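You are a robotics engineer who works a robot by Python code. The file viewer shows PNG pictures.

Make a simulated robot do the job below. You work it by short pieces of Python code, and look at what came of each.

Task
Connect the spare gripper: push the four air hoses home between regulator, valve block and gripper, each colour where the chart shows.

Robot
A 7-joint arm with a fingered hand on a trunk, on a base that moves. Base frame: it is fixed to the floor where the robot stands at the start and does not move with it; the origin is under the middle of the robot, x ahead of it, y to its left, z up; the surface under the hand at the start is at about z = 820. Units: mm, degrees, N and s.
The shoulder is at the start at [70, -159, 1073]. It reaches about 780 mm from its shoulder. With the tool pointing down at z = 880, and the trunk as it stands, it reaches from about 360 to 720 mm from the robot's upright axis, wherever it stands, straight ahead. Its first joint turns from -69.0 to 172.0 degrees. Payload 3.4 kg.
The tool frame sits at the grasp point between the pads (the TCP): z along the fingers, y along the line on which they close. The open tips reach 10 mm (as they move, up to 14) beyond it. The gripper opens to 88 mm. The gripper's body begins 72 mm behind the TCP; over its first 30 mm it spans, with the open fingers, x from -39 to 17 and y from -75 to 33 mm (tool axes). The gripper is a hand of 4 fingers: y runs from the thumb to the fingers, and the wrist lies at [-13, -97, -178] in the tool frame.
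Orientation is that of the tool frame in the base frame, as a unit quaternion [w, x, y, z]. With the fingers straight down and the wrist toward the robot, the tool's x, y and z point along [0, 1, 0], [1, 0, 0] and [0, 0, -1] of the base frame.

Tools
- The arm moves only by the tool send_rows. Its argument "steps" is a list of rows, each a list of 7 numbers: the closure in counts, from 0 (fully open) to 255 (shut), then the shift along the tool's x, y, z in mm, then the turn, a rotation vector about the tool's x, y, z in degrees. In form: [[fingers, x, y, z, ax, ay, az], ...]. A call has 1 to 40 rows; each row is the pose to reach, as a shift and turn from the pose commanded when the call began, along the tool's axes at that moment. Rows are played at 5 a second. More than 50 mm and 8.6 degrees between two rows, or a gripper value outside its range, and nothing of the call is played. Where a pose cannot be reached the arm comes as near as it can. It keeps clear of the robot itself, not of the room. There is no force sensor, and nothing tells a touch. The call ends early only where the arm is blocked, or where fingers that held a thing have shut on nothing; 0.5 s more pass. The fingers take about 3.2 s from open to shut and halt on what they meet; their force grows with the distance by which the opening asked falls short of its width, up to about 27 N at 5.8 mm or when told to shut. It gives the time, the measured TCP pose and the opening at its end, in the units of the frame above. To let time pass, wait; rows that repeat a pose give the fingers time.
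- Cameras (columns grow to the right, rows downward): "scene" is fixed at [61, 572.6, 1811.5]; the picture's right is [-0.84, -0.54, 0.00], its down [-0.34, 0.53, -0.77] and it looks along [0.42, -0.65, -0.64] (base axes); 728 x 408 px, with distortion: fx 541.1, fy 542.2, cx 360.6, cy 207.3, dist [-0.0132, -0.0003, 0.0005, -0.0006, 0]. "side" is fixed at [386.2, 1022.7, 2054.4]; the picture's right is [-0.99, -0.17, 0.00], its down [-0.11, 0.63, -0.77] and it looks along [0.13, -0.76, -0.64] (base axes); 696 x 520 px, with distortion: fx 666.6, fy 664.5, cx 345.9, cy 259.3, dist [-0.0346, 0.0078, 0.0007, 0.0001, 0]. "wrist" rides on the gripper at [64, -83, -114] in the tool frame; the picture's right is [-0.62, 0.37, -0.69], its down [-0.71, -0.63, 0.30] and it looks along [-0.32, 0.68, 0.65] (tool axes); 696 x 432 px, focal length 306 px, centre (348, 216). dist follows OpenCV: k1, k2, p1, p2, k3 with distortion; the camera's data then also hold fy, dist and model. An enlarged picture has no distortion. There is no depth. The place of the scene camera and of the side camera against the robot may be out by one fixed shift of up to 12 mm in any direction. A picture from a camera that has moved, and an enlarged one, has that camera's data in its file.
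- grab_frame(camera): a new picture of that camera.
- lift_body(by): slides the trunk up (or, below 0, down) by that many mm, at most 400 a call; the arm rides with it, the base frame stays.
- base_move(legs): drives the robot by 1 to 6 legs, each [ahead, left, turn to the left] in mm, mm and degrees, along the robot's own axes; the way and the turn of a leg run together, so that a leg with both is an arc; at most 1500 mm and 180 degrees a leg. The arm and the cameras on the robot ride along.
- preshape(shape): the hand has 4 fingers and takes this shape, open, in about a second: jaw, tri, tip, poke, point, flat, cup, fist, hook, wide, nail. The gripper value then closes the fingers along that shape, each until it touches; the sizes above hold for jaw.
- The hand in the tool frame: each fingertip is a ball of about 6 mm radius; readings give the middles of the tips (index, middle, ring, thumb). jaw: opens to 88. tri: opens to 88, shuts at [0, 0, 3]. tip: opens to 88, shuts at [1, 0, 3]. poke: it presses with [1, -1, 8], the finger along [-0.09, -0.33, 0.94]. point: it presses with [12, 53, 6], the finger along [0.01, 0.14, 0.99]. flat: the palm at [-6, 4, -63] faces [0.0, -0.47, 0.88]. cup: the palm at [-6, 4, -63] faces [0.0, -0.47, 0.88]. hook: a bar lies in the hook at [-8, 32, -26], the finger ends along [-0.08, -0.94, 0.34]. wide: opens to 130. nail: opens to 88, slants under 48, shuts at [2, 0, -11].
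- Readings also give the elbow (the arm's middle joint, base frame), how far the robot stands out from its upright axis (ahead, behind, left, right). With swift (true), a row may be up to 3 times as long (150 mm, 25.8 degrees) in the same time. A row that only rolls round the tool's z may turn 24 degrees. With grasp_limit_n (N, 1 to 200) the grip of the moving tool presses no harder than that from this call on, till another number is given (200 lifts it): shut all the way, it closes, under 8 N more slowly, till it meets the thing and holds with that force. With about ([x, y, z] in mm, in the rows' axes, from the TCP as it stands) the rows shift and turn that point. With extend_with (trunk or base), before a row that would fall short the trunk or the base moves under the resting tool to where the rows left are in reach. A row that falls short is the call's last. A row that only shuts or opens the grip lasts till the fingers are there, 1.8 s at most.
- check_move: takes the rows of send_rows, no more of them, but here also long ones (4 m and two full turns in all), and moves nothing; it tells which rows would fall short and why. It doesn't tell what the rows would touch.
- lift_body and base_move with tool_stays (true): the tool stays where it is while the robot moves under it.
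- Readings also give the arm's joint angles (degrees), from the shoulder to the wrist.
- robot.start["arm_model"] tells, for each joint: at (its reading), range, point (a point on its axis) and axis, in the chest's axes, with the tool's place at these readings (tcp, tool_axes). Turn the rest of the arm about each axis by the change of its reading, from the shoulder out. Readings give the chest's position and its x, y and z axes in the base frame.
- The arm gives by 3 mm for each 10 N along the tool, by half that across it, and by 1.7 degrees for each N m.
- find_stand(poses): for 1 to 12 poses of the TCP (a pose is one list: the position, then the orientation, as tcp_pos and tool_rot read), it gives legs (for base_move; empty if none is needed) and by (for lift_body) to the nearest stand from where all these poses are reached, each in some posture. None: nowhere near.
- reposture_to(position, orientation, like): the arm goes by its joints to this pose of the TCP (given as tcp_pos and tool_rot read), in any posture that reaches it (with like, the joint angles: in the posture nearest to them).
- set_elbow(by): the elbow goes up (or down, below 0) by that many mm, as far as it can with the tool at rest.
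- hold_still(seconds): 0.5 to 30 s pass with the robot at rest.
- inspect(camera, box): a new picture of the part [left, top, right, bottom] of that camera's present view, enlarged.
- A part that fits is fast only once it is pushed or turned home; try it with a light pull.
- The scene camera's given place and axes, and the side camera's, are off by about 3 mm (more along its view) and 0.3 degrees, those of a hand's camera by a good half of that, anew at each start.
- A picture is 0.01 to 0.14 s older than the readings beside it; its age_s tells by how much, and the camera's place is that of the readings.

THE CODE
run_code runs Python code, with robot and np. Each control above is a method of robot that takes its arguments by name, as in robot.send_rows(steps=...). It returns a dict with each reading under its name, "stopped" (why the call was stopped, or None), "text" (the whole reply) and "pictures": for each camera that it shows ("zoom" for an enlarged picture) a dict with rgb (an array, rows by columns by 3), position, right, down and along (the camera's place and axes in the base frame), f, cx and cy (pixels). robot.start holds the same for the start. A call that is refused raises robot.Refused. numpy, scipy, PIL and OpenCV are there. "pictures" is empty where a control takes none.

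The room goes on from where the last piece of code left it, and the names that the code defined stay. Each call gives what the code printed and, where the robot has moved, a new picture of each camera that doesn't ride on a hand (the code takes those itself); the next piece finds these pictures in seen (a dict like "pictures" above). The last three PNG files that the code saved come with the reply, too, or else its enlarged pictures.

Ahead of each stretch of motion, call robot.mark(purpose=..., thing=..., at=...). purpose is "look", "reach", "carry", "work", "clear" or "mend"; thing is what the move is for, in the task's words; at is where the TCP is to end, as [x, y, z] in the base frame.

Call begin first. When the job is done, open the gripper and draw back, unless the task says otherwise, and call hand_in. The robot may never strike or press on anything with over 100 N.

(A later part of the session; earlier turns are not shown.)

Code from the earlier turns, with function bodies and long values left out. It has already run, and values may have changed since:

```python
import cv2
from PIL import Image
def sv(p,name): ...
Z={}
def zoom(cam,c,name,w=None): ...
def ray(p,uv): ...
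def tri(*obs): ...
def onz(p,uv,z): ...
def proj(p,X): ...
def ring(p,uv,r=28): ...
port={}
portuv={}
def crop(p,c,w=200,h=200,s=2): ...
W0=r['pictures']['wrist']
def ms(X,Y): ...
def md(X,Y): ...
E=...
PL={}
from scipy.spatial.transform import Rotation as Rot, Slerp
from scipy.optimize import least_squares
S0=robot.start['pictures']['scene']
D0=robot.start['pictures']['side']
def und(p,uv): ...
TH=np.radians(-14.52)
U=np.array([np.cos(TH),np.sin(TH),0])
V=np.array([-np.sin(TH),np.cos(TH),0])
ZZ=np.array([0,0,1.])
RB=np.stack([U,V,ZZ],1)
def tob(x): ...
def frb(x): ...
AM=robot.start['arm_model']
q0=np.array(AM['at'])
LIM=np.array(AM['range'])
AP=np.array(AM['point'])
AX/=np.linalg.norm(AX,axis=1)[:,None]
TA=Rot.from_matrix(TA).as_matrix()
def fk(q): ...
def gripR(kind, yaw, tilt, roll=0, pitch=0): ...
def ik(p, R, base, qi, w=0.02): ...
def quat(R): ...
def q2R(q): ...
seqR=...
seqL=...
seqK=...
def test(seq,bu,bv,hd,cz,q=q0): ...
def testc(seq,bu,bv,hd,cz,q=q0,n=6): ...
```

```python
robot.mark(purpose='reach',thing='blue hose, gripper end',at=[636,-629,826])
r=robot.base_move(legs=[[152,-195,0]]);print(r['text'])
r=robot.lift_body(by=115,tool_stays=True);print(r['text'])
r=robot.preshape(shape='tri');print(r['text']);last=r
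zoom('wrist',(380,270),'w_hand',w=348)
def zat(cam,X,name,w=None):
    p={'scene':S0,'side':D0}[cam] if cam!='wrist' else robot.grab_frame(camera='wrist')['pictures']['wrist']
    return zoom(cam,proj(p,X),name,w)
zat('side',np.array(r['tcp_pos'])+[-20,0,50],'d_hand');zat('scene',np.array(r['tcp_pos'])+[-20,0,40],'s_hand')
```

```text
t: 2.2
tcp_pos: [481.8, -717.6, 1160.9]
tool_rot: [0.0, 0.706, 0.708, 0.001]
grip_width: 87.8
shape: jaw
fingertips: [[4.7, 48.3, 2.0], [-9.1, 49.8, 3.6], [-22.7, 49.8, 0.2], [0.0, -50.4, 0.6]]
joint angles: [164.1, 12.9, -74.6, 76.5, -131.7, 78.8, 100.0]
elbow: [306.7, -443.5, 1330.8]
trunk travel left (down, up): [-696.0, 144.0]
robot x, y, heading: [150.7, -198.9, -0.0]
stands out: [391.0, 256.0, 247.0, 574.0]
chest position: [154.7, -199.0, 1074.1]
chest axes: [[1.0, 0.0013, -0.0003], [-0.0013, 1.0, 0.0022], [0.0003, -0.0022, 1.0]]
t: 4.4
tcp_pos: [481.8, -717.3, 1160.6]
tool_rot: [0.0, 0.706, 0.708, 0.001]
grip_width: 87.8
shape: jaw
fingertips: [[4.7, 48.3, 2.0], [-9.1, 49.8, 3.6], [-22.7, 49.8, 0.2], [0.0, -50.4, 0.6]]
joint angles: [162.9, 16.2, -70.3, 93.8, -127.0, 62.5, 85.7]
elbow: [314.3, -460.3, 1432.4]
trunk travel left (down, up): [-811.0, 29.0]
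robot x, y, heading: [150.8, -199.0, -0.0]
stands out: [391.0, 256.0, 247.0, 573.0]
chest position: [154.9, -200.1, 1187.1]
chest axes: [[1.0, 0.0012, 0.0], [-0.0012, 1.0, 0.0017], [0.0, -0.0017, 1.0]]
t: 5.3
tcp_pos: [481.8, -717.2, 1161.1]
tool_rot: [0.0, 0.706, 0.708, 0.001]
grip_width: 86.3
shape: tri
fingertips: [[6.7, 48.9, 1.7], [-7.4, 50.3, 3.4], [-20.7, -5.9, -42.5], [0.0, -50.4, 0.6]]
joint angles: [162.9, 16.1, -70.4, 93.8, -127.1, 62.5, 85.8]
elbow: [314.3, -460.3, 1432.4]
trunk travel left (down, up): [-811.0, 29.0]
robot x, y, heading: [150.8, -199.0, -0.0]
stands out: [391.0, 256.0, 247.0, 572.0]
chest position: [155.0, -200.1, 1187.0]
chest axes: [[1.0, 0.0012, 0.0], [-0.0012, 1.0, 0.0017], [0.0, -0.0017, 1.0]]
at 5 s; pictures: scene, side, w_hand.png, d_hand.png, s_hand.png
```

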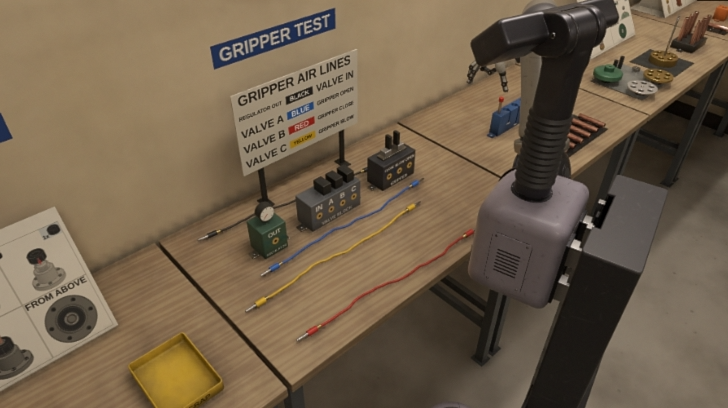

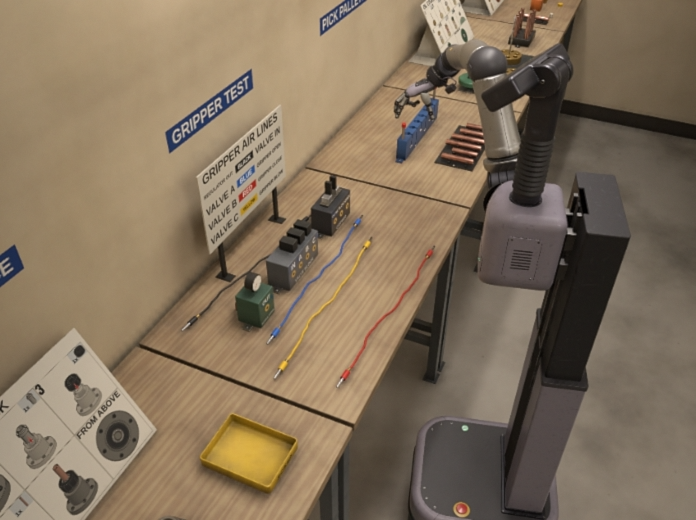

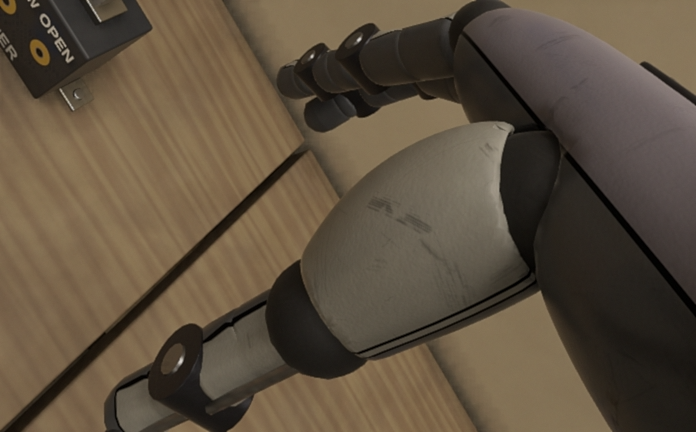

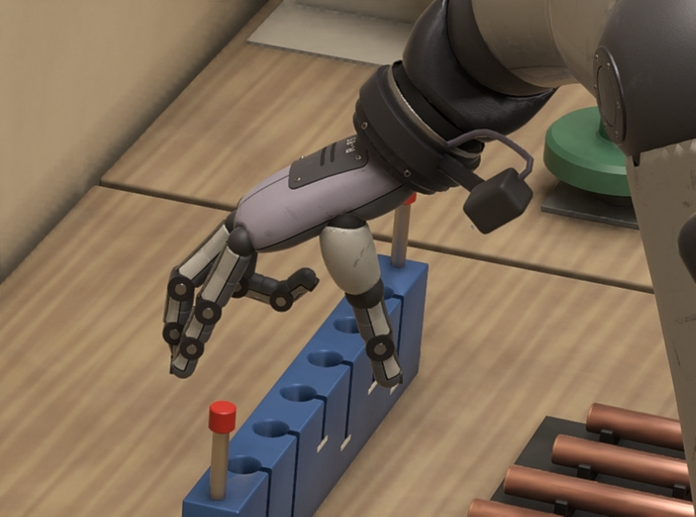

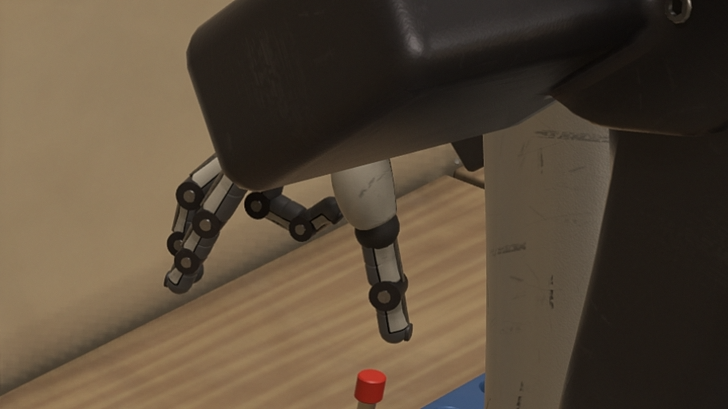

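```python
def pose(r): return np.array(r['tcp_pos'],float),q2R(r['tool_rot'])
p,R=pose(last)
for n,a,b in [('ring pip',(257,206),(239,287)),('ring dip',(301,230),(281,301)),('ring tip',(328,208),(307,278)),('idx pip',(205,225),(208,313)),('idx dip',(186,262),(191,349)),('idx tip',(177,283),(182,366)),('mid pip',(188,196),(180,288)),('th ip',(385,297),(380,348)),('th tip',(395,329),(388,374)),('th mcp',(377,233),(365,293))]:
    x,e=tri((Z['s_hand'],a),(Z['d_hand'],b));print(n,R.T@(x-p),e)
W1=robot.grab_frame(camera='wrist')['pictures']['wrist'];sv(W1,'w.png')
print(R.T@(W1['position']-p))
for k in port: print(k,proj(W1,port[k]))
zat('wrist',(port['BLOW']*2+PL['blR']['c'])/3,'w1_grip',w=174)
```

```text
ring pip [-19.37  32.32 -21.71] [2.51, 2.51]
ring dip [-23.2   11.64 -14.04] [2.61, 2.61]
ring tip [-18.79  -0.35 -29.37] [2.62, 2.62]
idx pip [ 10.97  44.32 -21.71] [2.62, 2.62]
idx dip [ 8.21 51.72 -0.73] [2.51, 2.51]
idx tip [ 4.   55.99 11.69] [3.2, 3.2]
mid pip [ -5.03  59.88 -25.5 ] [2.81, 2.81]
th ip [  2.68 -39.2   -6.14] [2.76, 2.76]
th tip [ -4.91 -44.02  11.2 ] [2.76, 2.76]
th mcp [ -1.   -29.52 -32.38] [2.83, 2.83]
[  63.3   -82.96 -114.73]
OUT [   5.02 -151.02]
IN [ 77.27 -39.92]
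A [96.89 -9.77]
B [115.83  19.35]
C [133.91  47.11]
CLOSE [192.83 137.63]
BLOW [209.87 163.76]
OPEN [226.42 189.13]
at 5 s; pictures: w.png, w1_grip.png
```

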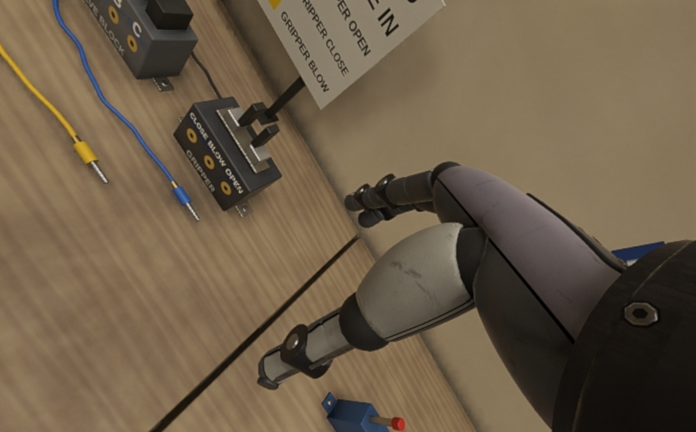

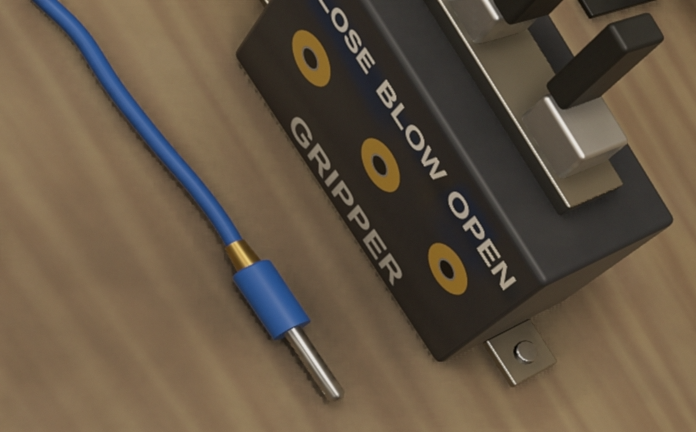

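```python
CMD=dict(p=pose(last)[0],R=pose(last)[1],g=0)
def cnt(w): return float(np.clip(255*(1-w/88),0,255))
def plan(wps,v=40,w=7.5,ease=True):
    # wps: list of (pos base, R, counts); corners are rounded, ends eased
    P=[CMD['p']]+[np.array(x[0],float) for x in wps];Rs=[CMD['R']]+[x[1] for x in wps];G=[CMD['g']]+[x[2] for x in wps]
    T=[0]
    for i in range(len(wps)):
        vv=wps[i][3] if len(wps[i])>3 else v
        T.append(T[-1]+max(np.linalg.norm(P[i+1]-P[i])/vv,np.degrees(Rot.from_matrix(Rs[i].T@Rs[i+1]).magnitude())/w,0.5))
    T=np.array(T);n=int(np.ceil(T[-1]+(0.9 if ease and T[-1]>1.5 else 0)-1e-6))
    wt=np.ones(n)
    if ease and n>2: wt[0]=.6;wt[-1]=.5
    ts=np.clip(np.cumsum(wt)/wt.sum()*T[-1],0,T[-1]);sl=Slerp(T,Rot.from_matrix(Rs));P=np.array(P)
    return [(np.array([np.interp(t,T,P[:,k]) for k in range(3)]),sl(t).as_matrix(),float(np.interp(t,T,G))) for t in ts]
def torows(path):
    return [[round(g,1)]+[round(float(x),3) for x in np.r_[CMD['R'].T@(p-CMD['p']),np.degrees(Rot.from_matrix(CMD['R'].T@R).as_rotvec())]] for p,R,g in path]
def report(r):
    p,R=pose(r)
    print('t',r['t'],'stopped',r['stopped'],'tcp(b)',tob(p),'err(b)',tob(p-CMD['p']),'rot err(b)',tob(np.degrees(Rot.from_matrix(R@CMD['R'].T).as_rotvec())),'w',r['grip_width'],'\n tips',r['fingertips'],'q',r['joint angles'],'el',tob(r['elbow']).round(0),'chest z',r['chest position'][2])
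def go(wps,v=40,w=7.5,check=True,dry=False,**kw):
    global last
    path=plan(wps,v,w);rows=torows(path)
    if check:
        c=robot.check_move(steps=rows)
        if dry: print(len(rows),c['text']);return c
        if c['text']!=OKTXT: print('CHECK:',c['text']);raise RuntimeError('check failed')
    r=robot.send_rows(steps=rows,**kw);last=r
    CMD.update(p=path[-1][0],R=path[-1][1],g=path[-1][2]);report(r)
    if r['stopped']: print(r['text'])
    return r
Rn=gripR('N',-89.4,28)
c=go([(frb([715,-470,960]),Rn,cnt(42)),(frb([742,-447,878]),Rn,cnt(42))],dry=True);print(c)
```

```text
10 every row is in reach
fingertips at the last pose, as now bent (base frame): [[655.0, -624.0, 873.0], [653.0, -637.0, 879.0], [601.0, -615.0, 925.0], [557.0, -606.0, 877.0]]
{'stopped': None, 'text': 'every row is in reach\nfingertips at the last pose, as now bent (base frame): [[655.0, -624.0, 873.0], [653.0, -637.0, 879.0], [601.0, -615.0, 925.0], [557.0, -606.0, 877.0]]', 'every row is in reach': '', 'fingertips at the last pose, as now bent (base frame)': [[655.0, -624.0, 873.0], [653.0, -637.0, 879.0], [601.0, -615.0, 925.0], [557.0, -606.0, 877.0]], 'pictures': {}}
at 5 s; pictures: scene, side
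```

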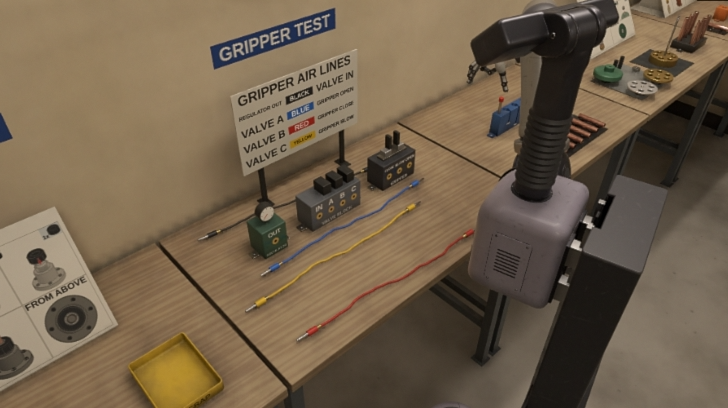

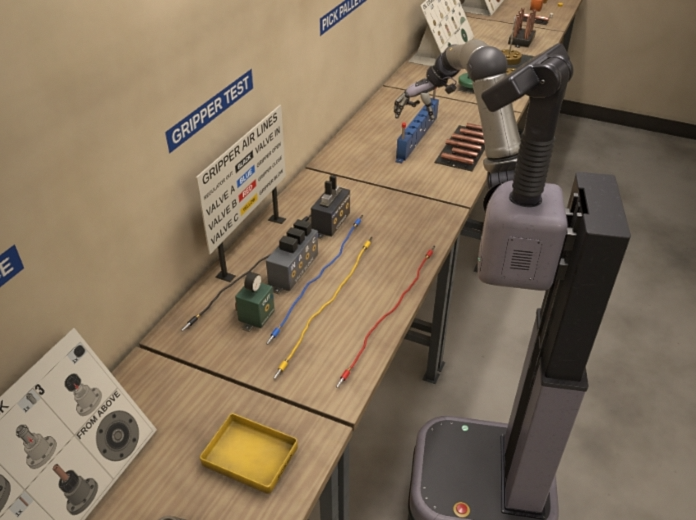

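```python
def go(wps,v=40,w=7.5,check=True,dry=False,gnow=False,**kw):
    global last
    path=plan(wps,v,w)
    if gnow: path=[(p,R,path[-1][2]) for p,R,g in path]
    rows=torows(path)
    if check:
        c=robot.check_move(steps=rows)
        if dry: print(len(rows),c['text']);return c
        if not c['text'].startswith('every row is in reach'): print('CHECK:',c['text']);raise RuntimeError('check failed')
    r=robot.send_rows(steps=rows,**kw);last=r
    CMD.update(p=path[-1][0],R=path[-1][1],g=path[-1][2]);report(r)
    if r['stopped']: print(r['text'])
    return r
POSE={'w0':pose(robot.start),'w1':pose(last)};TIPS1=np.array(last['fingertips']);Z['s_hand1']=Z['s_hand'];Z['d_hand1']=Z['d_hand']
robot.mark(purpose='reach',thing='blue hose, gripper end',at=[630,-626,831])
go([(frb([712,-472,965]),Rn,cnt(42)),(frb([738,-447,882]),Rn,cnt(42),30)],gnow=True)
POSE['w2']=pose(last);TIPS2=np.array(last['fingertips']);p,R=pose(last)
W2=robot.grab_frame(camera='wrist')['pictures']['wrist'];sv(W2,'w.png');print(R.T@(W2['position']-p),CMD['R'].T@(W2['position']-CMD['p']))
zat('side',p+[0,0,0],'d_hand2');zat('scene',p+[0,0,-10],'s_hand2')
```

```text
t 8.7 stopped None tcp(b) [ 736.97 -444.84  882.6 ] err(b) [-1.03  2.16  0.6 ] rot err(b) [-0.03  0.1   0.25] w 40.9 
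 tips [[7.3, 26.5, 2.9], [-6.9, 27.5, 2.8], [-20.4, -5.9, -46.2], [-0.1, -26.7, 3.1]] q [109.7, -10.4, -41.2, 111.1, -16.3, 29.8, 26.7] el [ 560. -191. 1262.] chest z 1188.3
[  63.78  -83.07 -114.32] [  65.07  -84.44 -115.81]
at 9 s; pictures: scene, side, w.png, d_hand2.png, s_hand2.png
```

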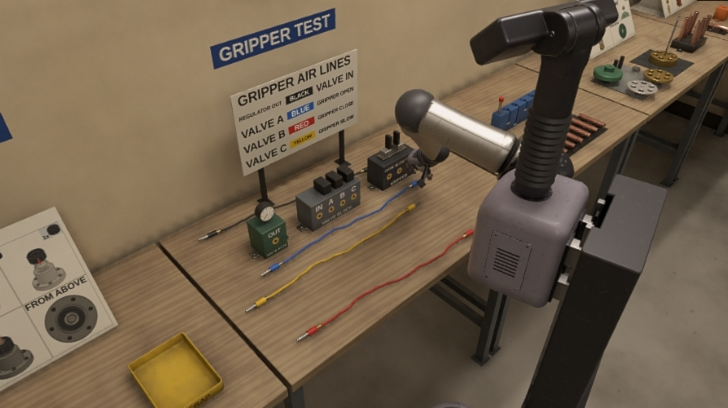

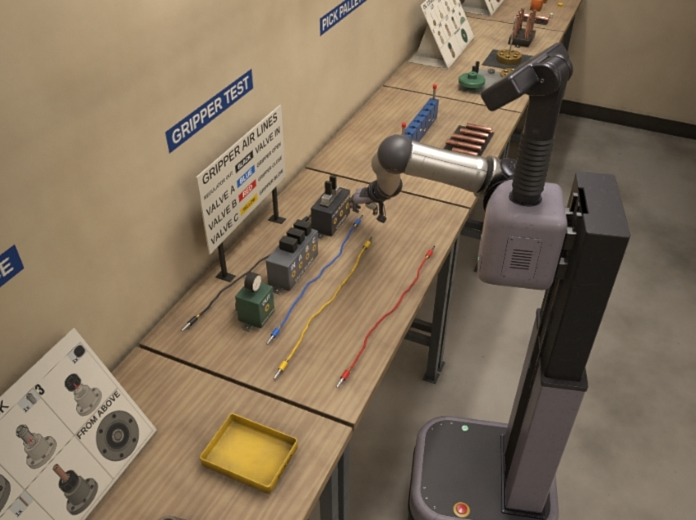

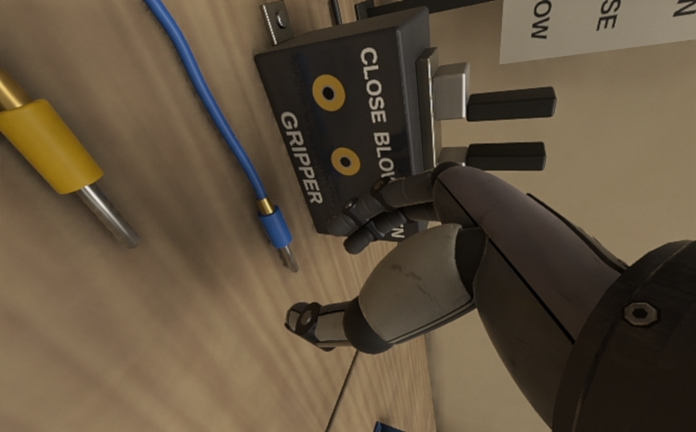

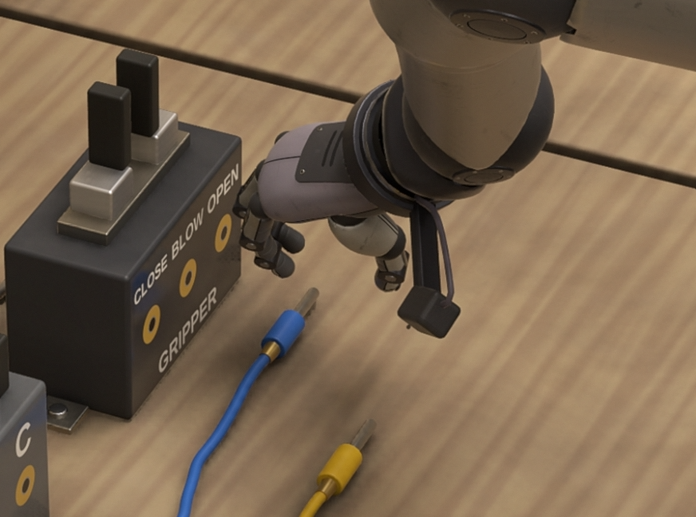

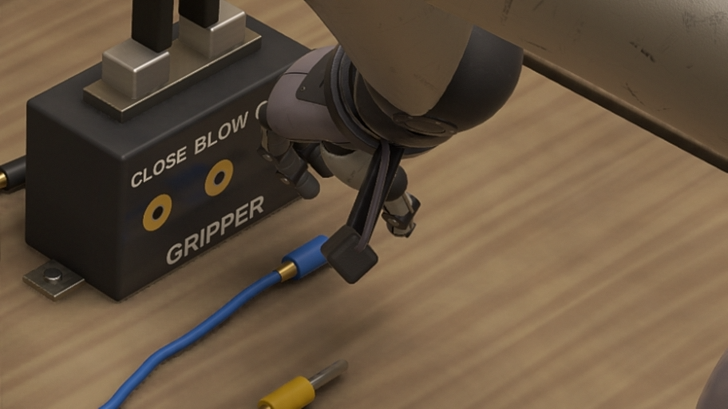

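```python
from scipy.ndimage import map_coordinates, gaussian_filter
DIM=dict(rs=3.8,R=8.5,h=13.0,L=43.0,ring=11.0)
def unit(v): v=np.array(v,float);return v/np.linalg.norm(v)
def axis(yaw,pit): 
    y,p=np.radians([yaw,pit]);return frb([np.cos(y)*np.cos(p),np.sin(y)*np.cos(p),np.sin(p)])
def plugpts(cam,c,a,D=None,sgn=None):
    D=D or DIM;o=cam['position'];w=o-c;al=w@a;wp=w-al*a;d=np.linalg.norm(wp);e1=wp/d;e2=np.cross(a,e1);P=[];T=[];K=[]
    if sgn is None: sgn=np.sign(al)
    for r,s0,s1,n,k in [(D['R'],-D['h']+1.5,D['h']-1.5,12,0),(D['rs'],D['h']+(9 if sgn<0 else 5),D['L']-4,12,1)]:
        ph=np.arccos(r/d)
        for sg in (1,-1):
            for s in np.linspace(s0,s1,n): P.append(c+a*s+r*(np.cos(ph)*e1+sg*np.sin(ph)*e2));T.append(a);K.append(k)
    for s in (-D['h'],D['h']):
        angs=np.radians(np.linspace(-70,70,9)) if s*sgn<0 else np.radians([-135,-122,-110,-100,100,110,122,135])
        for t in angs: P.append(c+a*s+D['R']*(np.cos(t)*e1+np.sin(t)*e2));T.append(-np.sin(t)*e1+np.cos(t)*e2);K.append(2)
    b=c+a*(D['L']-D['rs']);vv=unit(o-b);f1=unit(a-(a@vv)*vv);f2=np.cross(vv,f1)
    for t in np.radians(np.linspace(-50,50,7)): P.append(b+D['rs']*(np.cos(t)*f1+np.sin(t)*f2));T.append(-np.sin(t)*f1+np.cos(t)*f2);K.append(3)
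    return np.array(P),np.array(T),np.array(K)
def ringpts(c,r=None):
    t=np.radians(np.arange(0,360,10))[:,None];r=r or DIM['ring']
    return c+r*(np.cos(t)*V+np.sin(t)*ZZ),-np.sin(t)*V+np.cos(t)*ZZ,np.zeros(36,int)
def edges(cam,P,T,k):
    if 'sm' not in cam: cam['sm']=gaussian_filter(cam['rgb'].astype(float),(0.8,0.8,0))
    uv=proj(cam,P);t=proj(cam,P+T*.1)-uv;t/=np.linalg.norm(t,axis=1)[:,None];n=np.stack([-t[:,1],t[:,0]],1)
    s=np.arange(-k-1,k+1.01,.25);pr=0
    for j in (-2,0,2):
        X=uv[:,None]+n[:,None]*s[None,:,None]+t[:,None]*j
        pr=pr+np.stack([map_coordinates(cam['sm'][...,ch],[X[...,1],X[...,0]],order=1,mode='nearest') for ch in range(3)],-1)/3
    g=np.linalg.norm(pr[:,8:]-pr[:,:-8],axis=2);ss=s[4:-4];i=(g*np.exp(-.5*(ss/(k*.9))**2)).argmax(1);gm=g[np.arange(len(i)),i]
    H,Wd=cam['rgb'].shape[:2];ok=(gm>7)&(uv[:,0]>3)&(uv[:,0]<Wd-3)&(uv[:,1]>3)&(uv[:,1]<H-3)&(i>0)&(i<len(ss)-1)
    return uv+n*ss[i][:,None],n,ok
def fit(cams,model,x0,sig,ks=(10,5,3,2.5)):
    x=np.array(x0,float);x0=x.copy()
    for k in ks:
        ob=[edges(c,*model(c,x)[:2],k) for c in cams]
        def f(x): return np.concatenate([(((proj(c,model(c,x)[0])-e)*n).sum(1))[ok] for c,(e,n,ok) in zip(cams,ob)]+[(x-x0)/np.array(sig)*.3])
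        s=least_squares(f,x,loss='cauchy',f_scale=max(k/5,.6));x=s.x
    res=s.fun[:-len(x)];return x,(int((abs(res)<1).sum()),len(res)),ob
def overlay(cam,model,x,ob=None,size=400):
    uv=proj(cam,model(cam,x)[0]);c=(uv.max(0)+uv.min(0))/2;w=max((uv.max(0)-uv.min(0)).max()*1.4,90);s=size/w
    M=np.float32([[s,0,size/2-c[0]*s],[0,s,size/2-c[1]*s]]);o=cv2.warpAffine((255*(cam['rgb']/255.)**.75).astype(np.uint8),M,(size,size),flags=cv2.INTER_CUBIC)
    for q in uv: cv2.circle(o,tuple(np.round((q-c)*s+size/2).astype(int).tolist()),1,(0,255,0),-1)
    return o
def mont(ims,name,nc=4):
    while len(ims)%nc and len(ims)>nc: ims=ims+[ims[0]*0]
    Image.fromarray(np.vstack([np.hstack(ims[i:i+nc]) for i in range(0,len(ims),nc)])).save(name)
mplug=lambda cam,x: plugpts(cam,frb(x[:3]),axis(x[3],x[4]))
mring=lambda cam,x: ringpts(frb(x))
zoom('wrist',(280,235),'w2_bl',w=174);zoom('wrist',(337,125),'w2_grip',w=200);zoom('wrist',(100,165),'w2_ye',w=320)
def near(cam,uv,X):
    o,d=ray(cam,uv);return o+d*((X-o)@d)
OFF=np.array([-6.5,3,9.])
ims=[]
mdim=lambda cam,x: plugpts(cam,frb(x[:3]),axis(x[3],x[4]),dict(rs=x[5],R=x[6],h=x[7],L=x[8]))
for nm,k,uv in [('w0_re','reR',(337,199)),('w0_grip','yeR',(152,181)),('w0_grip','blR',(381,301)),('w1_grip','blR',(270,300)),('w2_bl','blR',None),('w2_ye','yeR',None),('s_yeL','yeL',0),('d_yeL','yeL',0)]:
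    cam=Z[nm]
    if uv==0: X=PL[k]['c']
    elif uv is None: X=near(W2,{'blR':(275,228),'yeR':(49,146)}[k],PL[k]['c']+OFF)
    else: X=near(cam,uv,PL[k]['c']+OFF)
    x,q,ob=fit([cam],mdim,np.r_[tob(X),PL[k]['yaw']+14.52,0,3.8,8.5,13,43],[1,1,1,5,.5,2,2,3,3]);print(nm,k,x,q);ims.append(overlay(cam,mdim,x))
mont(ims,'m0.png')
```

```text
code15:11: RuntimeWarning: invalid value encountered in arccos
  ph=np.arccos(r/d)
w0_re reR [ 511.4  -390.38  831.54  -93.28   -1.07    3.15    6.93   12.81   42.52] (71, 71)
w0_grip yeR [ 694.21 -354.31  829.46  -89.69    0.66    1.21    6.89   12.81   41.17] (72, 72)
w0_grip blR [ 764.94 -446.45  827.67  -86.35   -0.27    0.87    7.89   12.1    41.46] (68, 72)
w1_grip blR [ 767.58 -449.22  829.53  -90.42    0.28    1.21    6.93   12.22   41.44] (72, 72)
w2_bl blR [ 766.09 -446.97  828.02  -88.6    -0.21    2.99    7.68   13.1    42.27] (50, 53)
w2_ye yeR [ 696.32 -354.13  830.37  -89.78   -0.35    3.02    8.22   12.77   42.62] (40, 42)
s_yeL yeL [702.04 164.83 819.99  89.12   0.16   1.28   6.91  11.38  41.56] (72, 72)
d_yeL yeL [703.4  165.17 820.88  90.24   0.32   1.41   6.94  12.73  40.29] (72, 72)
at 9 s; pictures: w2_grip.png, w2_ye.png, m0.png
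```

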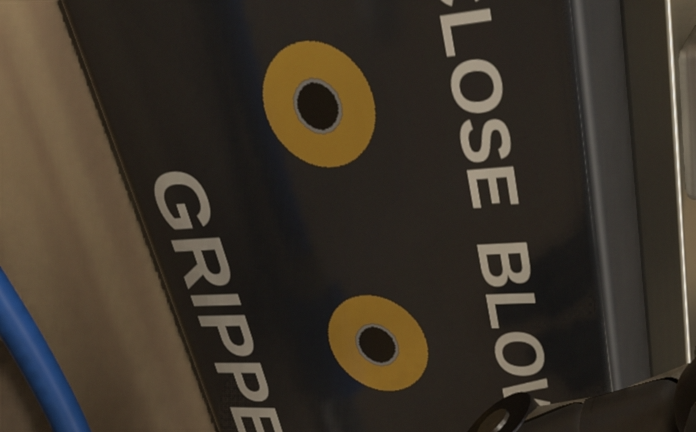

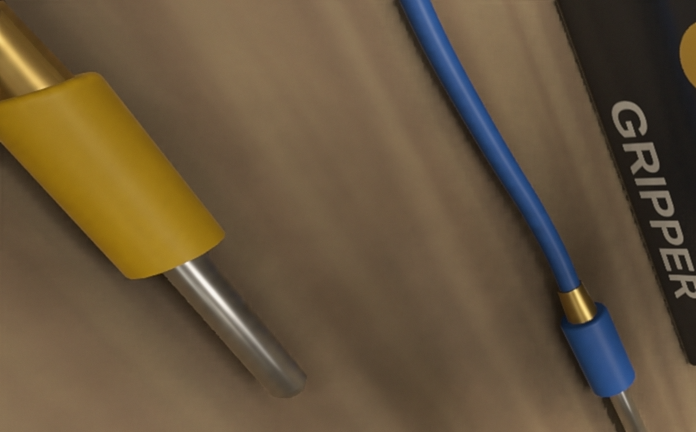

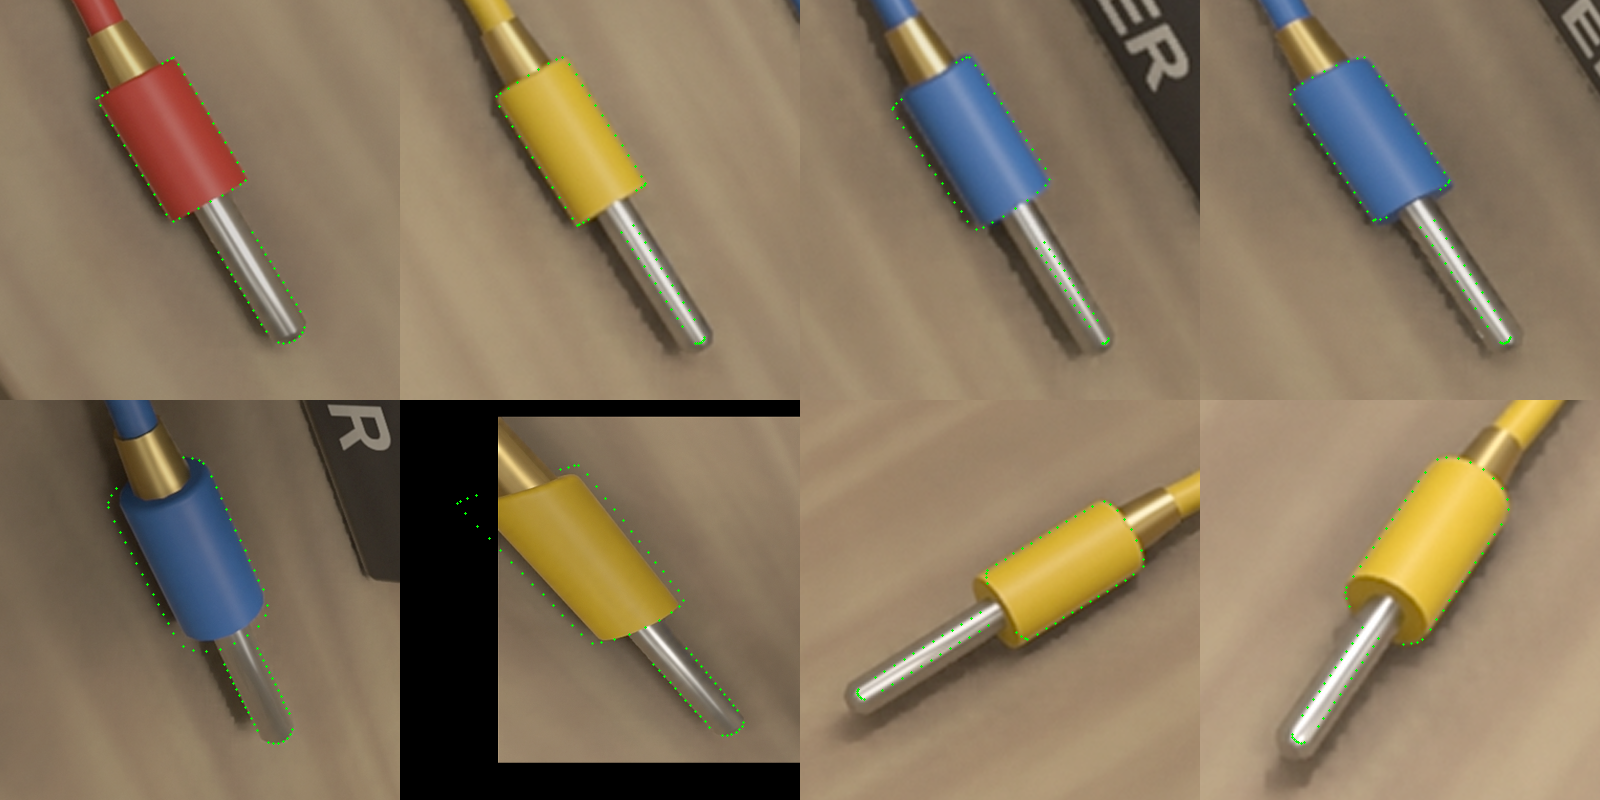

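```python
DIM.update(rs=3.0,R=7.0,h=12.9,L=42.8)
def prep(cam,lw=0.15):
    im=gaussian_filter(cam['rgb'].astype(float),(0.8,0.8,0));l=im.mean(2,keepdims=True)
    cam['sm']=(im-l)/(l+25)*130+lw*l
def fitv(cams,model,x0,sig,ks=(10,5,3,2.5),lw=0.15):
    for c in cams: prep(c,lw)
    return fit(cams,model,x0,sig,ks)
OBS=[];ims=[]
for nm,k,uv in [('w0_re','reR',(337,199)),('w0_grip','yeR',(152,181)),('w0_grip','blR',(381,301)),('w1_grip','blR',(270,300)),('w2_bl','blR',None),('w2_ye','yeR',None)]+[(s+k,k,0) for k in PL for s in ('s_','d_')]:
    cam=Z[nm]
    if uv==0: X=near(cam,(ms if nm[0]=='s' else md)(*E[k][2 if nm[0]=='s' else 5]),PL[k]['c'])
    elif uv is None: X=near(W2,{'blR':(275,228),'yeR':(49,146)}[k],PL[k]['c']+OFF)
    else: X=near(cam,uv,PL[k]['c']+OFF)
    x,q,ob=fitv([cam],mplug,np.r_[tob(X),PL[k]['yaw']+14.52,0],[3,3,3,5,.5],ks=(14,7,3,2.5) if nm[:2]=='w2' else (5,3,2.5));print(nm,k,x,q);ims.append(overlay(cam,mplug,x,size=300))
    OBS.append((nm,k,'plug',x))
mr2=lambda cam,x: ringpts(frb(x[:3]),x[3])
RO=[(nm,k,uv) for k in portuv for nm,uv in portuv[k]]+[('w1_grip','CLOSE',(311,58)),('w1_grip','BLOW',(380,164)),('w1_grip','OPEN',(448,268)),('w2_grip','CLOSE',(318,105)),('w2_grip','BLOW',(377,343))]
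for nm,k,uv in RO:
    cam=Z[nm];X=near(cam,uv,port[k]+(OFF if nm[0]=='w' else 0))
    x,q,ob=fitv([cam],mr2,np.r_[tob(X),11],[1,1,1,3],ks=(5,3,2.5),lw=.6);print(nm,k,x,q);OBS.append((nm,k,'ring',x))
mont(ims,'m0.png',5)
```

```text
w0_re reR [ 516.4  -390.81  818.3   -92.79   -4.15] (49, 50)
w0_grip yeR [ 701.89 -353.88  820.    -91.64    6.83] (52, 60)
w0_grip blR [ 770.6  -447.16  822.84  -92.84   -0.4 ] (54, 56)
w1_grip blR [ 772.56 -447.76  819.69  -88.43    1.88] (52, 56)
w2_bl blR [ 768.34 -447.97  826.56  -88.04   -2.8 ] (51, 51)
w2_ye yeR [ 698.2  -355.71  825.55  -89.18   -2.19] (36, 37)
s_bkL bkL [996.87 122.1  813.24  85.13  -0.16] (36, 36)
d_bkL bkL [1039.23   73.24  756.71   79.44   -0.01] (37, 41)
s_blL blL [792.11  63.19 797.81  92.61   0.24] (56, 60)
d_blL blL [777.49  68.86 816.17  91.55   4.56] (52, 65)
s_blR blR [ 776.6  -452.6   813.46  -90.31   -0.17] (55, 60)
d_blR blR [ 775.28 -453.14  819.03  -90.03   -0.35] (53, 53)
s_yeL yeL [701.82 165.99 819.97  93.46   1.57] (52, 57)
d_yeL yeL [703.06 165.26 821.5   89.66   4.41] (51, 58)
s_yeR yeR [ 700.14 -354.11  820.3   -88.99   -0.75] (63, 65)
d_yeR yeR [ 702.62 -357.15  822.23  -89.58   -0.69] (54, 54)
s_reL reL [565.61 119.73 799.46  88.43   0.1 ] (54, 57)
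d_reL reL [569.84  91.62 775.2   85.16   1.64] (50, 59)
s_reR reR [ 528.42 -407.61  802.11  -94.18    0.39] (60, 64)
d_reR reR [ 531.07 -436.4   786.29  -94.44    0.87] (59, 60)
s_reg OUT [817.04  34.18 856.69  10.16] (36, 36)
d_reg OUT [818.39  32.83 858.71  10.12] (36, 36)
s_val IN [ 816.76 -112.59  856.3    10.15] (36, 36)
d_val IN [ 818.22 -114.12  858.75   10.12] (36, 36)
w0_val IN [ 810.   -111.87  866.13   10.18] (36, 36)
s_val A [ 817.03 -154.8   855.95   10.16] (36, 36)
d_val A [ 818.36 -156.49  858.5    10.1 ] (36, 36)
w0_val A [ 810.07 -153.63  865.93   10.17] (36, 36)
s_val B [ 817.15 -196.94  855.73   10.14] (36, 36)
d_val B [ 818.45 -198.71  858.38   10.1 ] (36, 36)
w0_val B [ 810.06 -195.41  865.82   10.16] (36, 36)
s_val C [ 816.86 -238.72  855.88   10.15] (36, 36)
d_val C [ 818.25 -240.44  858.65   10.05] (36, 36)
w0_val C [ 809.85 -237.32  865.83   10.2 ] (36, 36)
s_grip CLOSE [ 817.1  -382.08  855.15   10.13] (36, 36)
d_grip CLOSE [ 818.36 -384.1   858.38   10.04] (36, 36)
w0_grip CLOSE [ 810.2  -379.81  865.14   10.26] (36, 36)
s_grip BLOW [ 817.05 -426.1   855.05   10.15] (36, 36)
d_grip BLOW [ 818.32 -428.14  858.38   10.04] (36, 36)
w0_grip BLOW [ 810.22 -423.78  865.     10.27] (36, 36)
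s_grip OPEN [ 817.05 -470.06  854.94   10.12] (36, 36)
d_grip OPEN [ 818.29 -472.17  858.44   10.05] (36, 36)
w0_grip OPEN [ 810.29 -467.6   864.79   10.29] (36, 36)
w1_grip CLOSE [ 812.12 -383.11  866.14   10.14] (36, 36)
w1_grip BLOW [ 811.88 -427.06  866.21   10.15] (36, 36)
w1_grip OPEN [ 811.75 -470.86  866.26   10.25] (36, 36)
w2_grip CLOSE [ 810.81 -380.78  865.38   10.06] (36, 36)
w2_grip BLOW [ 811.04 -424.6   865.11   10.12] (36, 36)
at 9 s; pictures: m0.png
```

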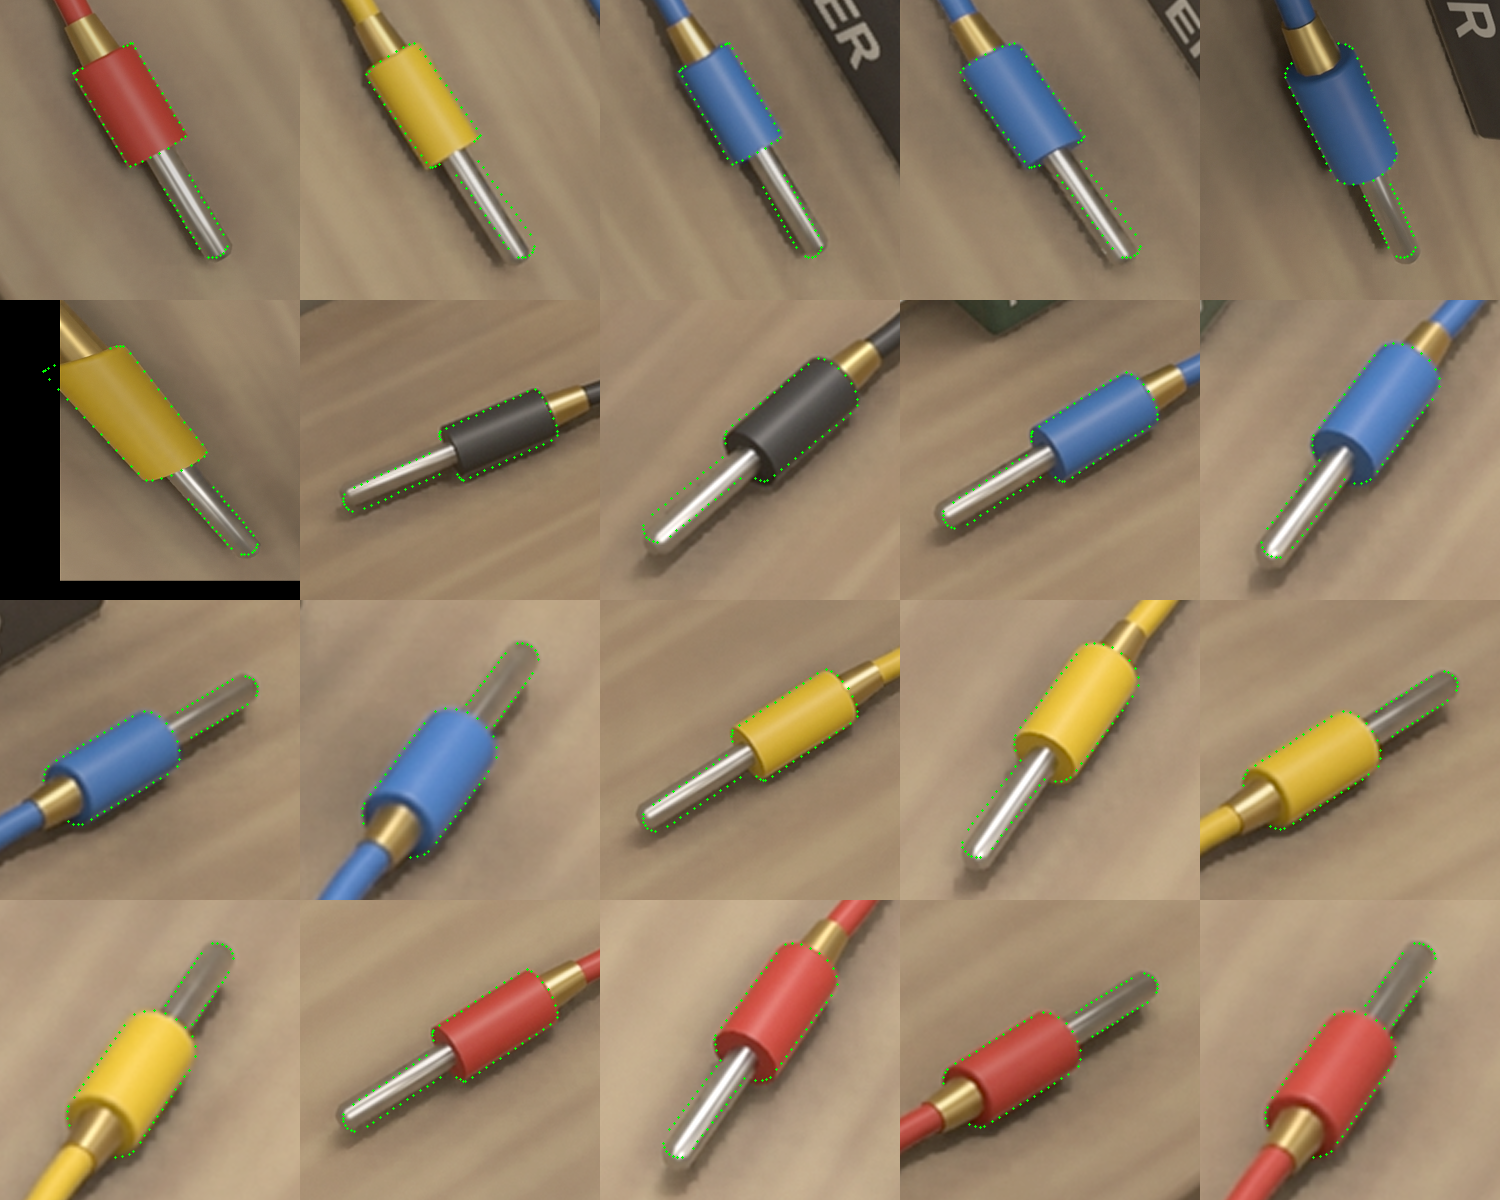

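```python
DIM['ring']=10.1
def camR(c): return np.stack([c['right'],c['down'],c['along']],1)
def adj(c,dp,dr,local=False):
    Rc=camR(c);o=dict(c);o.pop('sm',None)
    if local: o['position']=c['position']+Rc@dp;Rn_=Rc@Rot.from_rotvec(np.radians(dr)).as_matrix()
    else: o['position']=c['position']+dp;Rn_=Rot.from_rotvec(np.radians(dr)).as_matrix()@Rc
    o['right'],o['down'],o['along']=Rn_.T;return o
def runBA():
    names=sorted({o[1] for o in OBS});views=sorted({o[0].split('_')[0] for o in OBS if o[0][0]=='w'})
    X0=np.array([(port[k] if k in port else PL[k]['c'])+OFF for k in names])
    uv=[proj(Z[o[0]],frb(o[3][:3])) for o in OBS]
    def cam(x,nm):
        if nm[0]=='s': return adj(Z[nm],x[0:3]+x[3:6],x[6:9])
        if nm[0]=='d': return adj(Z[nm],x[0:3]+x[9:12],x[12:15])
        i=21+6*views.index(nm.split('_')[0]);return adj(adj(Z[nm],x[15:18],x[18:21],True),x[i:i+3],x[i+3:i+6])
    n=21+6*len(views);sg=np.r_[[7]*3,[2.5]*3,[.25]*3,[2.5]*3,[.25]*3,[1.2]*3,[.15]*3,np.concatenate([([1.5]*3+[.1]*3) if v=='w0' else ([.5]*3+[.08]*3) for v in views])]
    pi=[i for i,k in enumerate(names) if k in port];li=[i for i,k in enumerate(names) if k not in port]
    def f(x):
        X=x[n:].reshape(-1,3);r=[x[:n]/sg]
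        for o,u in zip(OBS,uv):
            c=cam(x,o[0]);Xk=X[names.index(o[1])];mm=np.linalg.norm(Xk-c['position'])/c['f']
            r.append((proj(c,Xk)-u)*mm/(0.12 if o[2]=='ring' else 0.4))
        r.append((X[pi,2]-X[pi,2].mean())/.05);r.append((X[li,2]-X[li,2].mean())/.2)
        return np.concatenate(r)
    s=least_squares(f,np.r_[np.zeros(n),X0.ravel()],loss='soft_l1',f_scale=2);x=s.x
    print('cost',s.cost,len(s.fun)-len(x));print(x[:n].reshape(-1,3))
    return x[:21],{k:X for k,X in zip(names,x[n:].reshape(-1,3))}
CAL,PT=runBA()
for k in PT: print(k,tob(PT[k]))
def cal(c,which):
    x=CAL
    if which[:2]=='sc' or which[:2]=='s_': return adj(c,x[0:3]+x[3:6],x[6:9])
    if which[:2]=='si' or which[0]=='d': return adj(c,x[0:3]+x[9:12],x[12:15])
    return adj(c,x[15:18],x[18:21],True)
for w_,k in [(W0,'w0'),(W1,'w1'),(W2,'w2')]: print(k,np.degrees(Rot.from_matrix(POSE[k][1].T@camR(w_)).as_rotvec()))
def ballpts(cam,cs,r=6):
    P=[];T=[]
    for c in cs:
        vv=unit(cam['position']-c);f1=unit(np.cross(vv,ZZ));f2=np.cross(vv,f1)
        for t in np.radians(np.arange(0,360,15)): P.append(c+r*(np.cos(t)*f1+np.sin(t)*f2));T.append(-np.sin(t)*f1+np.cos(t)*f2)
    return np.array(P),np.array(T),0
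p,R=POSE['w2'];tips=p+TIPS2[[0,1,3]]@R.T
zoom('wrist',(340,270),'w2_hand',w=260)
mont([overlay(cal(Z[n],n),lambda c,x:ballpts(c,tips),0,size=520) for n in ('w2_hand','s_hand2','d_hand2')],'m0.png')
```

```text
cost 5.89731565029213 66
[[-3.56  4.17  5.67]
 [-1.15  1.4   1.35]
 [-0.13 -0.04 -0.02]
 [ 0.68 -0.85 -0.64]
 [ 0.01 -0.01 -0.06]
 [-0.35 -0.17  0.5 ]
 [ 0.04  0.01 -0.06]
 [ 0.1  -1.3   0.29]
 [-0.06 -0.02 -0.06]
 [-0.06  0.28 -0.03]
 [ 0.04  0.02  0.04]
 [ 0.07 -0.16 -0.03]
 [-0.01  0.    0.01]]
A [ 813.42 -154.09  863.78]
B [ 813.36 -196.13  863.79]
BLOW [ 813.   -425.5   863.77]
C [ 813.28 -238.18  863.78]
CLOSE [ 813.07 -381.39  863.78]
IN [ 813.48 -112.03  863.77]
OPEN [ 812.95 -469.49  863.78]
OUT [813.81  34.99 863.78]
bkL [988.72 125.37 825.93]
blL [770.46  74.78 825.96]
blR [ 769.08 -448.21  825.98]
reL [549.16 129.64 825.96]
reR [ 514.71 -392.16  825.93]
yeL [698.95 166.91 825.96]
yeR [ 698.2  -355.9   826.02]
w0 [-44.84  43.73 128.38]
w1 [-45.07  43.52 128.49]
w2 [-45.07  43.66 128.62]
at 9 s; pictures: w2_hand.png, m0.png
```

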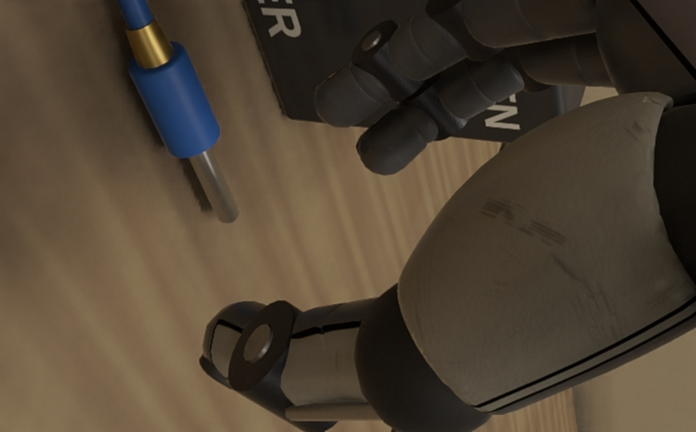

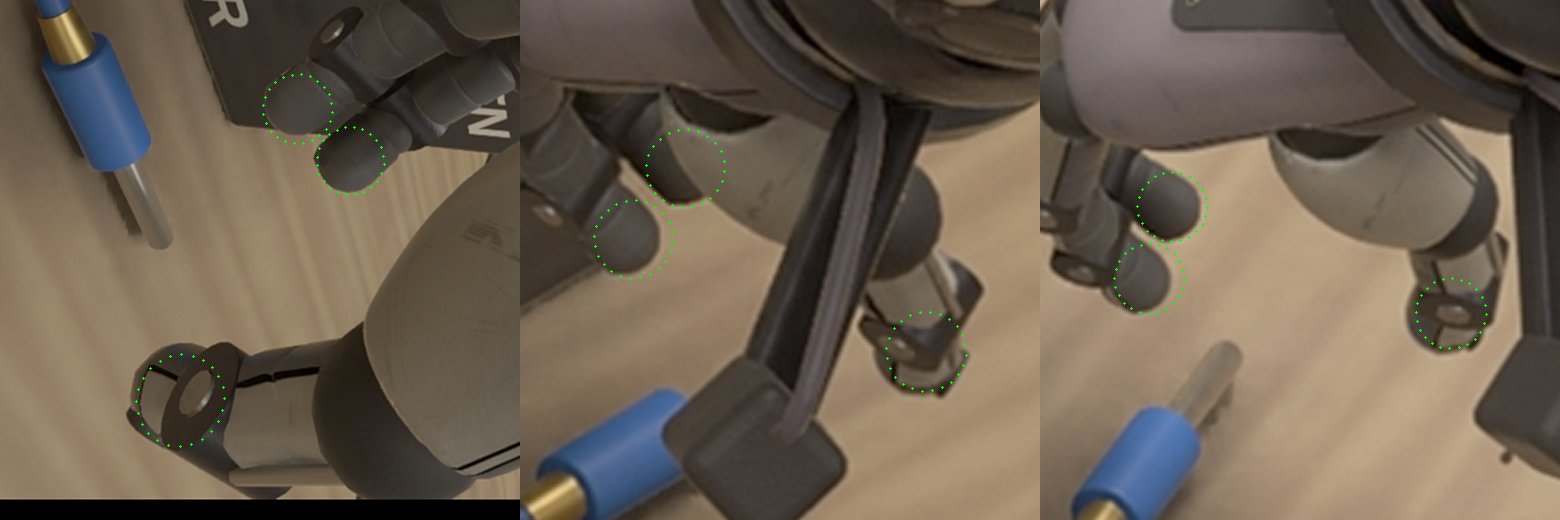

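```python
def ontool(cam,uv,x,p,R):
    o,d=ray(cam,uv);o=R.T@(o-p);d=R.T@d;return o+d*(x-o[0])/d[0]
c=cal(Z['d_hand2'],'d_')
for uv,x in [((235,207),-9),((240,243),7),((242,180),-25)]: print(ontool(c,uv,x,p,R))
for n,a,b in [('idx dip',(372,41),(261,263))]:
    x,e=tri((cal(Z['w2_hand'],'w'),a),(c,b));print(n,R.T@(x-p),e)
x,e=tri((cal(W2,'w'),(383,181)),(c,(246,244)));print('idx pip',R.T@(x-p),e)
p1,R1=POSE['w1']
for n,a,b in [('ring pip',(257,206),(239,287)),('ring dip',(301,230),(281,301)),('ring tip',(328,208),(307,278)),('idx pip',(205,225),(208,313)),('idx dip',(186,262),(191,349)),('idx tip',(177,283),(182,366)),('mid pip',(188,196),(180,288)),('th ip',(385,297),(380,348)),('th tip',(395,329),(388,374))]:
    x,e=tri((cal(Z['s_hand1'],'s_'),a),(cal(Z['d_hand1'],'d_'),b));print(n,R1.T@(x-p1),e)
for roll in (5,-5):
    Rg=gripR('N',-89.4,24,roll);print(roll,[tob(Rg@np.array(t)) for t in ([7.3,13,3],[-7,13,3],[0,-13,3],[-13,-97,-178],[64,-83,-114])])
```

```text
[ -9.    57.83 -16.31]
[  7.    50.23 -10.12]
[-25.    60.14 -15.62]
idx dip [12.85 37.39 -5.29] [0.06, 0.06]
idx pip [ 16.    39.26 -31.1 ] [0.32, 0.32]
ring pip [-14.26  27.54 -29.88] [0.25, 0.25]
ring dip [-18.26   6.91 -22.12] [0.35, 0.35]
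ring tip [-13.78  -5.09 -37.46] [0.36, 0.36]
idx pip [ 15.89  39.58 -29.78] [0.4, 0.4]
idx dip [13.   47.01 -8.76] [0.29, 0.29]
idx tip [ 8.61 51.32  3.73] [0.98, 0.98]
mid pip [  0.11  55.08 -33.69] [0.57, 0.57]
th ip [  7.03 -43.78 -13.88] [0.54, 0.54]
th tip [ -0.73 -48.57   3.53] [0.53, 0.53]
5 [array([13.39,  5.59, -4.56]), array([13.02, -7.48,  1.24]), array([-12.7 ,  -1.35,  -3.86]), array([-111.89,   59.35,  158.81]), array([-90.59, 103.89,  70.58])]
-5 [array([12.4 ,  5.58, -6.82]), array([13.04, -7.48, -1.03]), array([-13.18,  -1.36,  -1.6 ]), array([-82.63,  59.66, 175.71]), array([-76.97, 104.03,  85.05])]
at 9 s; pictures: none, as the robot has not moved
```

```python
def bias(): 
    p,R=pose(last);return p-CMD['p']
G3=np.array([0,0,3.])
Rg=gripR('N',-89.4,24,4.5);a=axis(-89.4,0)
G=PT['blR']-3.0*a;G[2]=828.2;G=G-U*12.5
pg=G-Rg@G3-bias();print(tob(pg+bias()))
robot.mark(purpose='reach',thing='blue hose, gripper end',at=(pg+bias()).tolist())
go([(pg+[0,0,18]-U*1,Rg,cnt(42),20),(pg+[0,0,1.0],Rg,cnt(42),9)])
def look(X,tag,ww=260):
    zat('wrist',X,'w_'+tag,w=ww);zat('scene',X-OFF*.7,'s_'+tag);zat('side',X-OFF*.7,'d_'+tag)
    return [cal(Z[n+tag],n) for n in ('w_','s_','d_')]
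cams=look(pose(last)[0]+[0,0,8],'a')
```

```text
[ 756.32 -443.99  830.93]
t 10.1 stopped None tcp(b) [ 757.4  -446.36  831.5 ] err(b) [ 0.05 -0.21  0.17] rot err(b) [-0.08  0.07 -0.11] w 41.2 
 tips [[7.3, 26.5, 2.9], [-6.9, 27.5, 2.8], [-20.4, -5.9, -46.2], [0.4, -27.9, 2.0]] q [100.1, -6.1, -39.9, 102.3, -9.3, 35.0, 26.7] el [ 573. -209. 1216.] chest z 1188.3
at 10 s; pictures: scene, side, w_a.png, s_a.png, d_a.png
```

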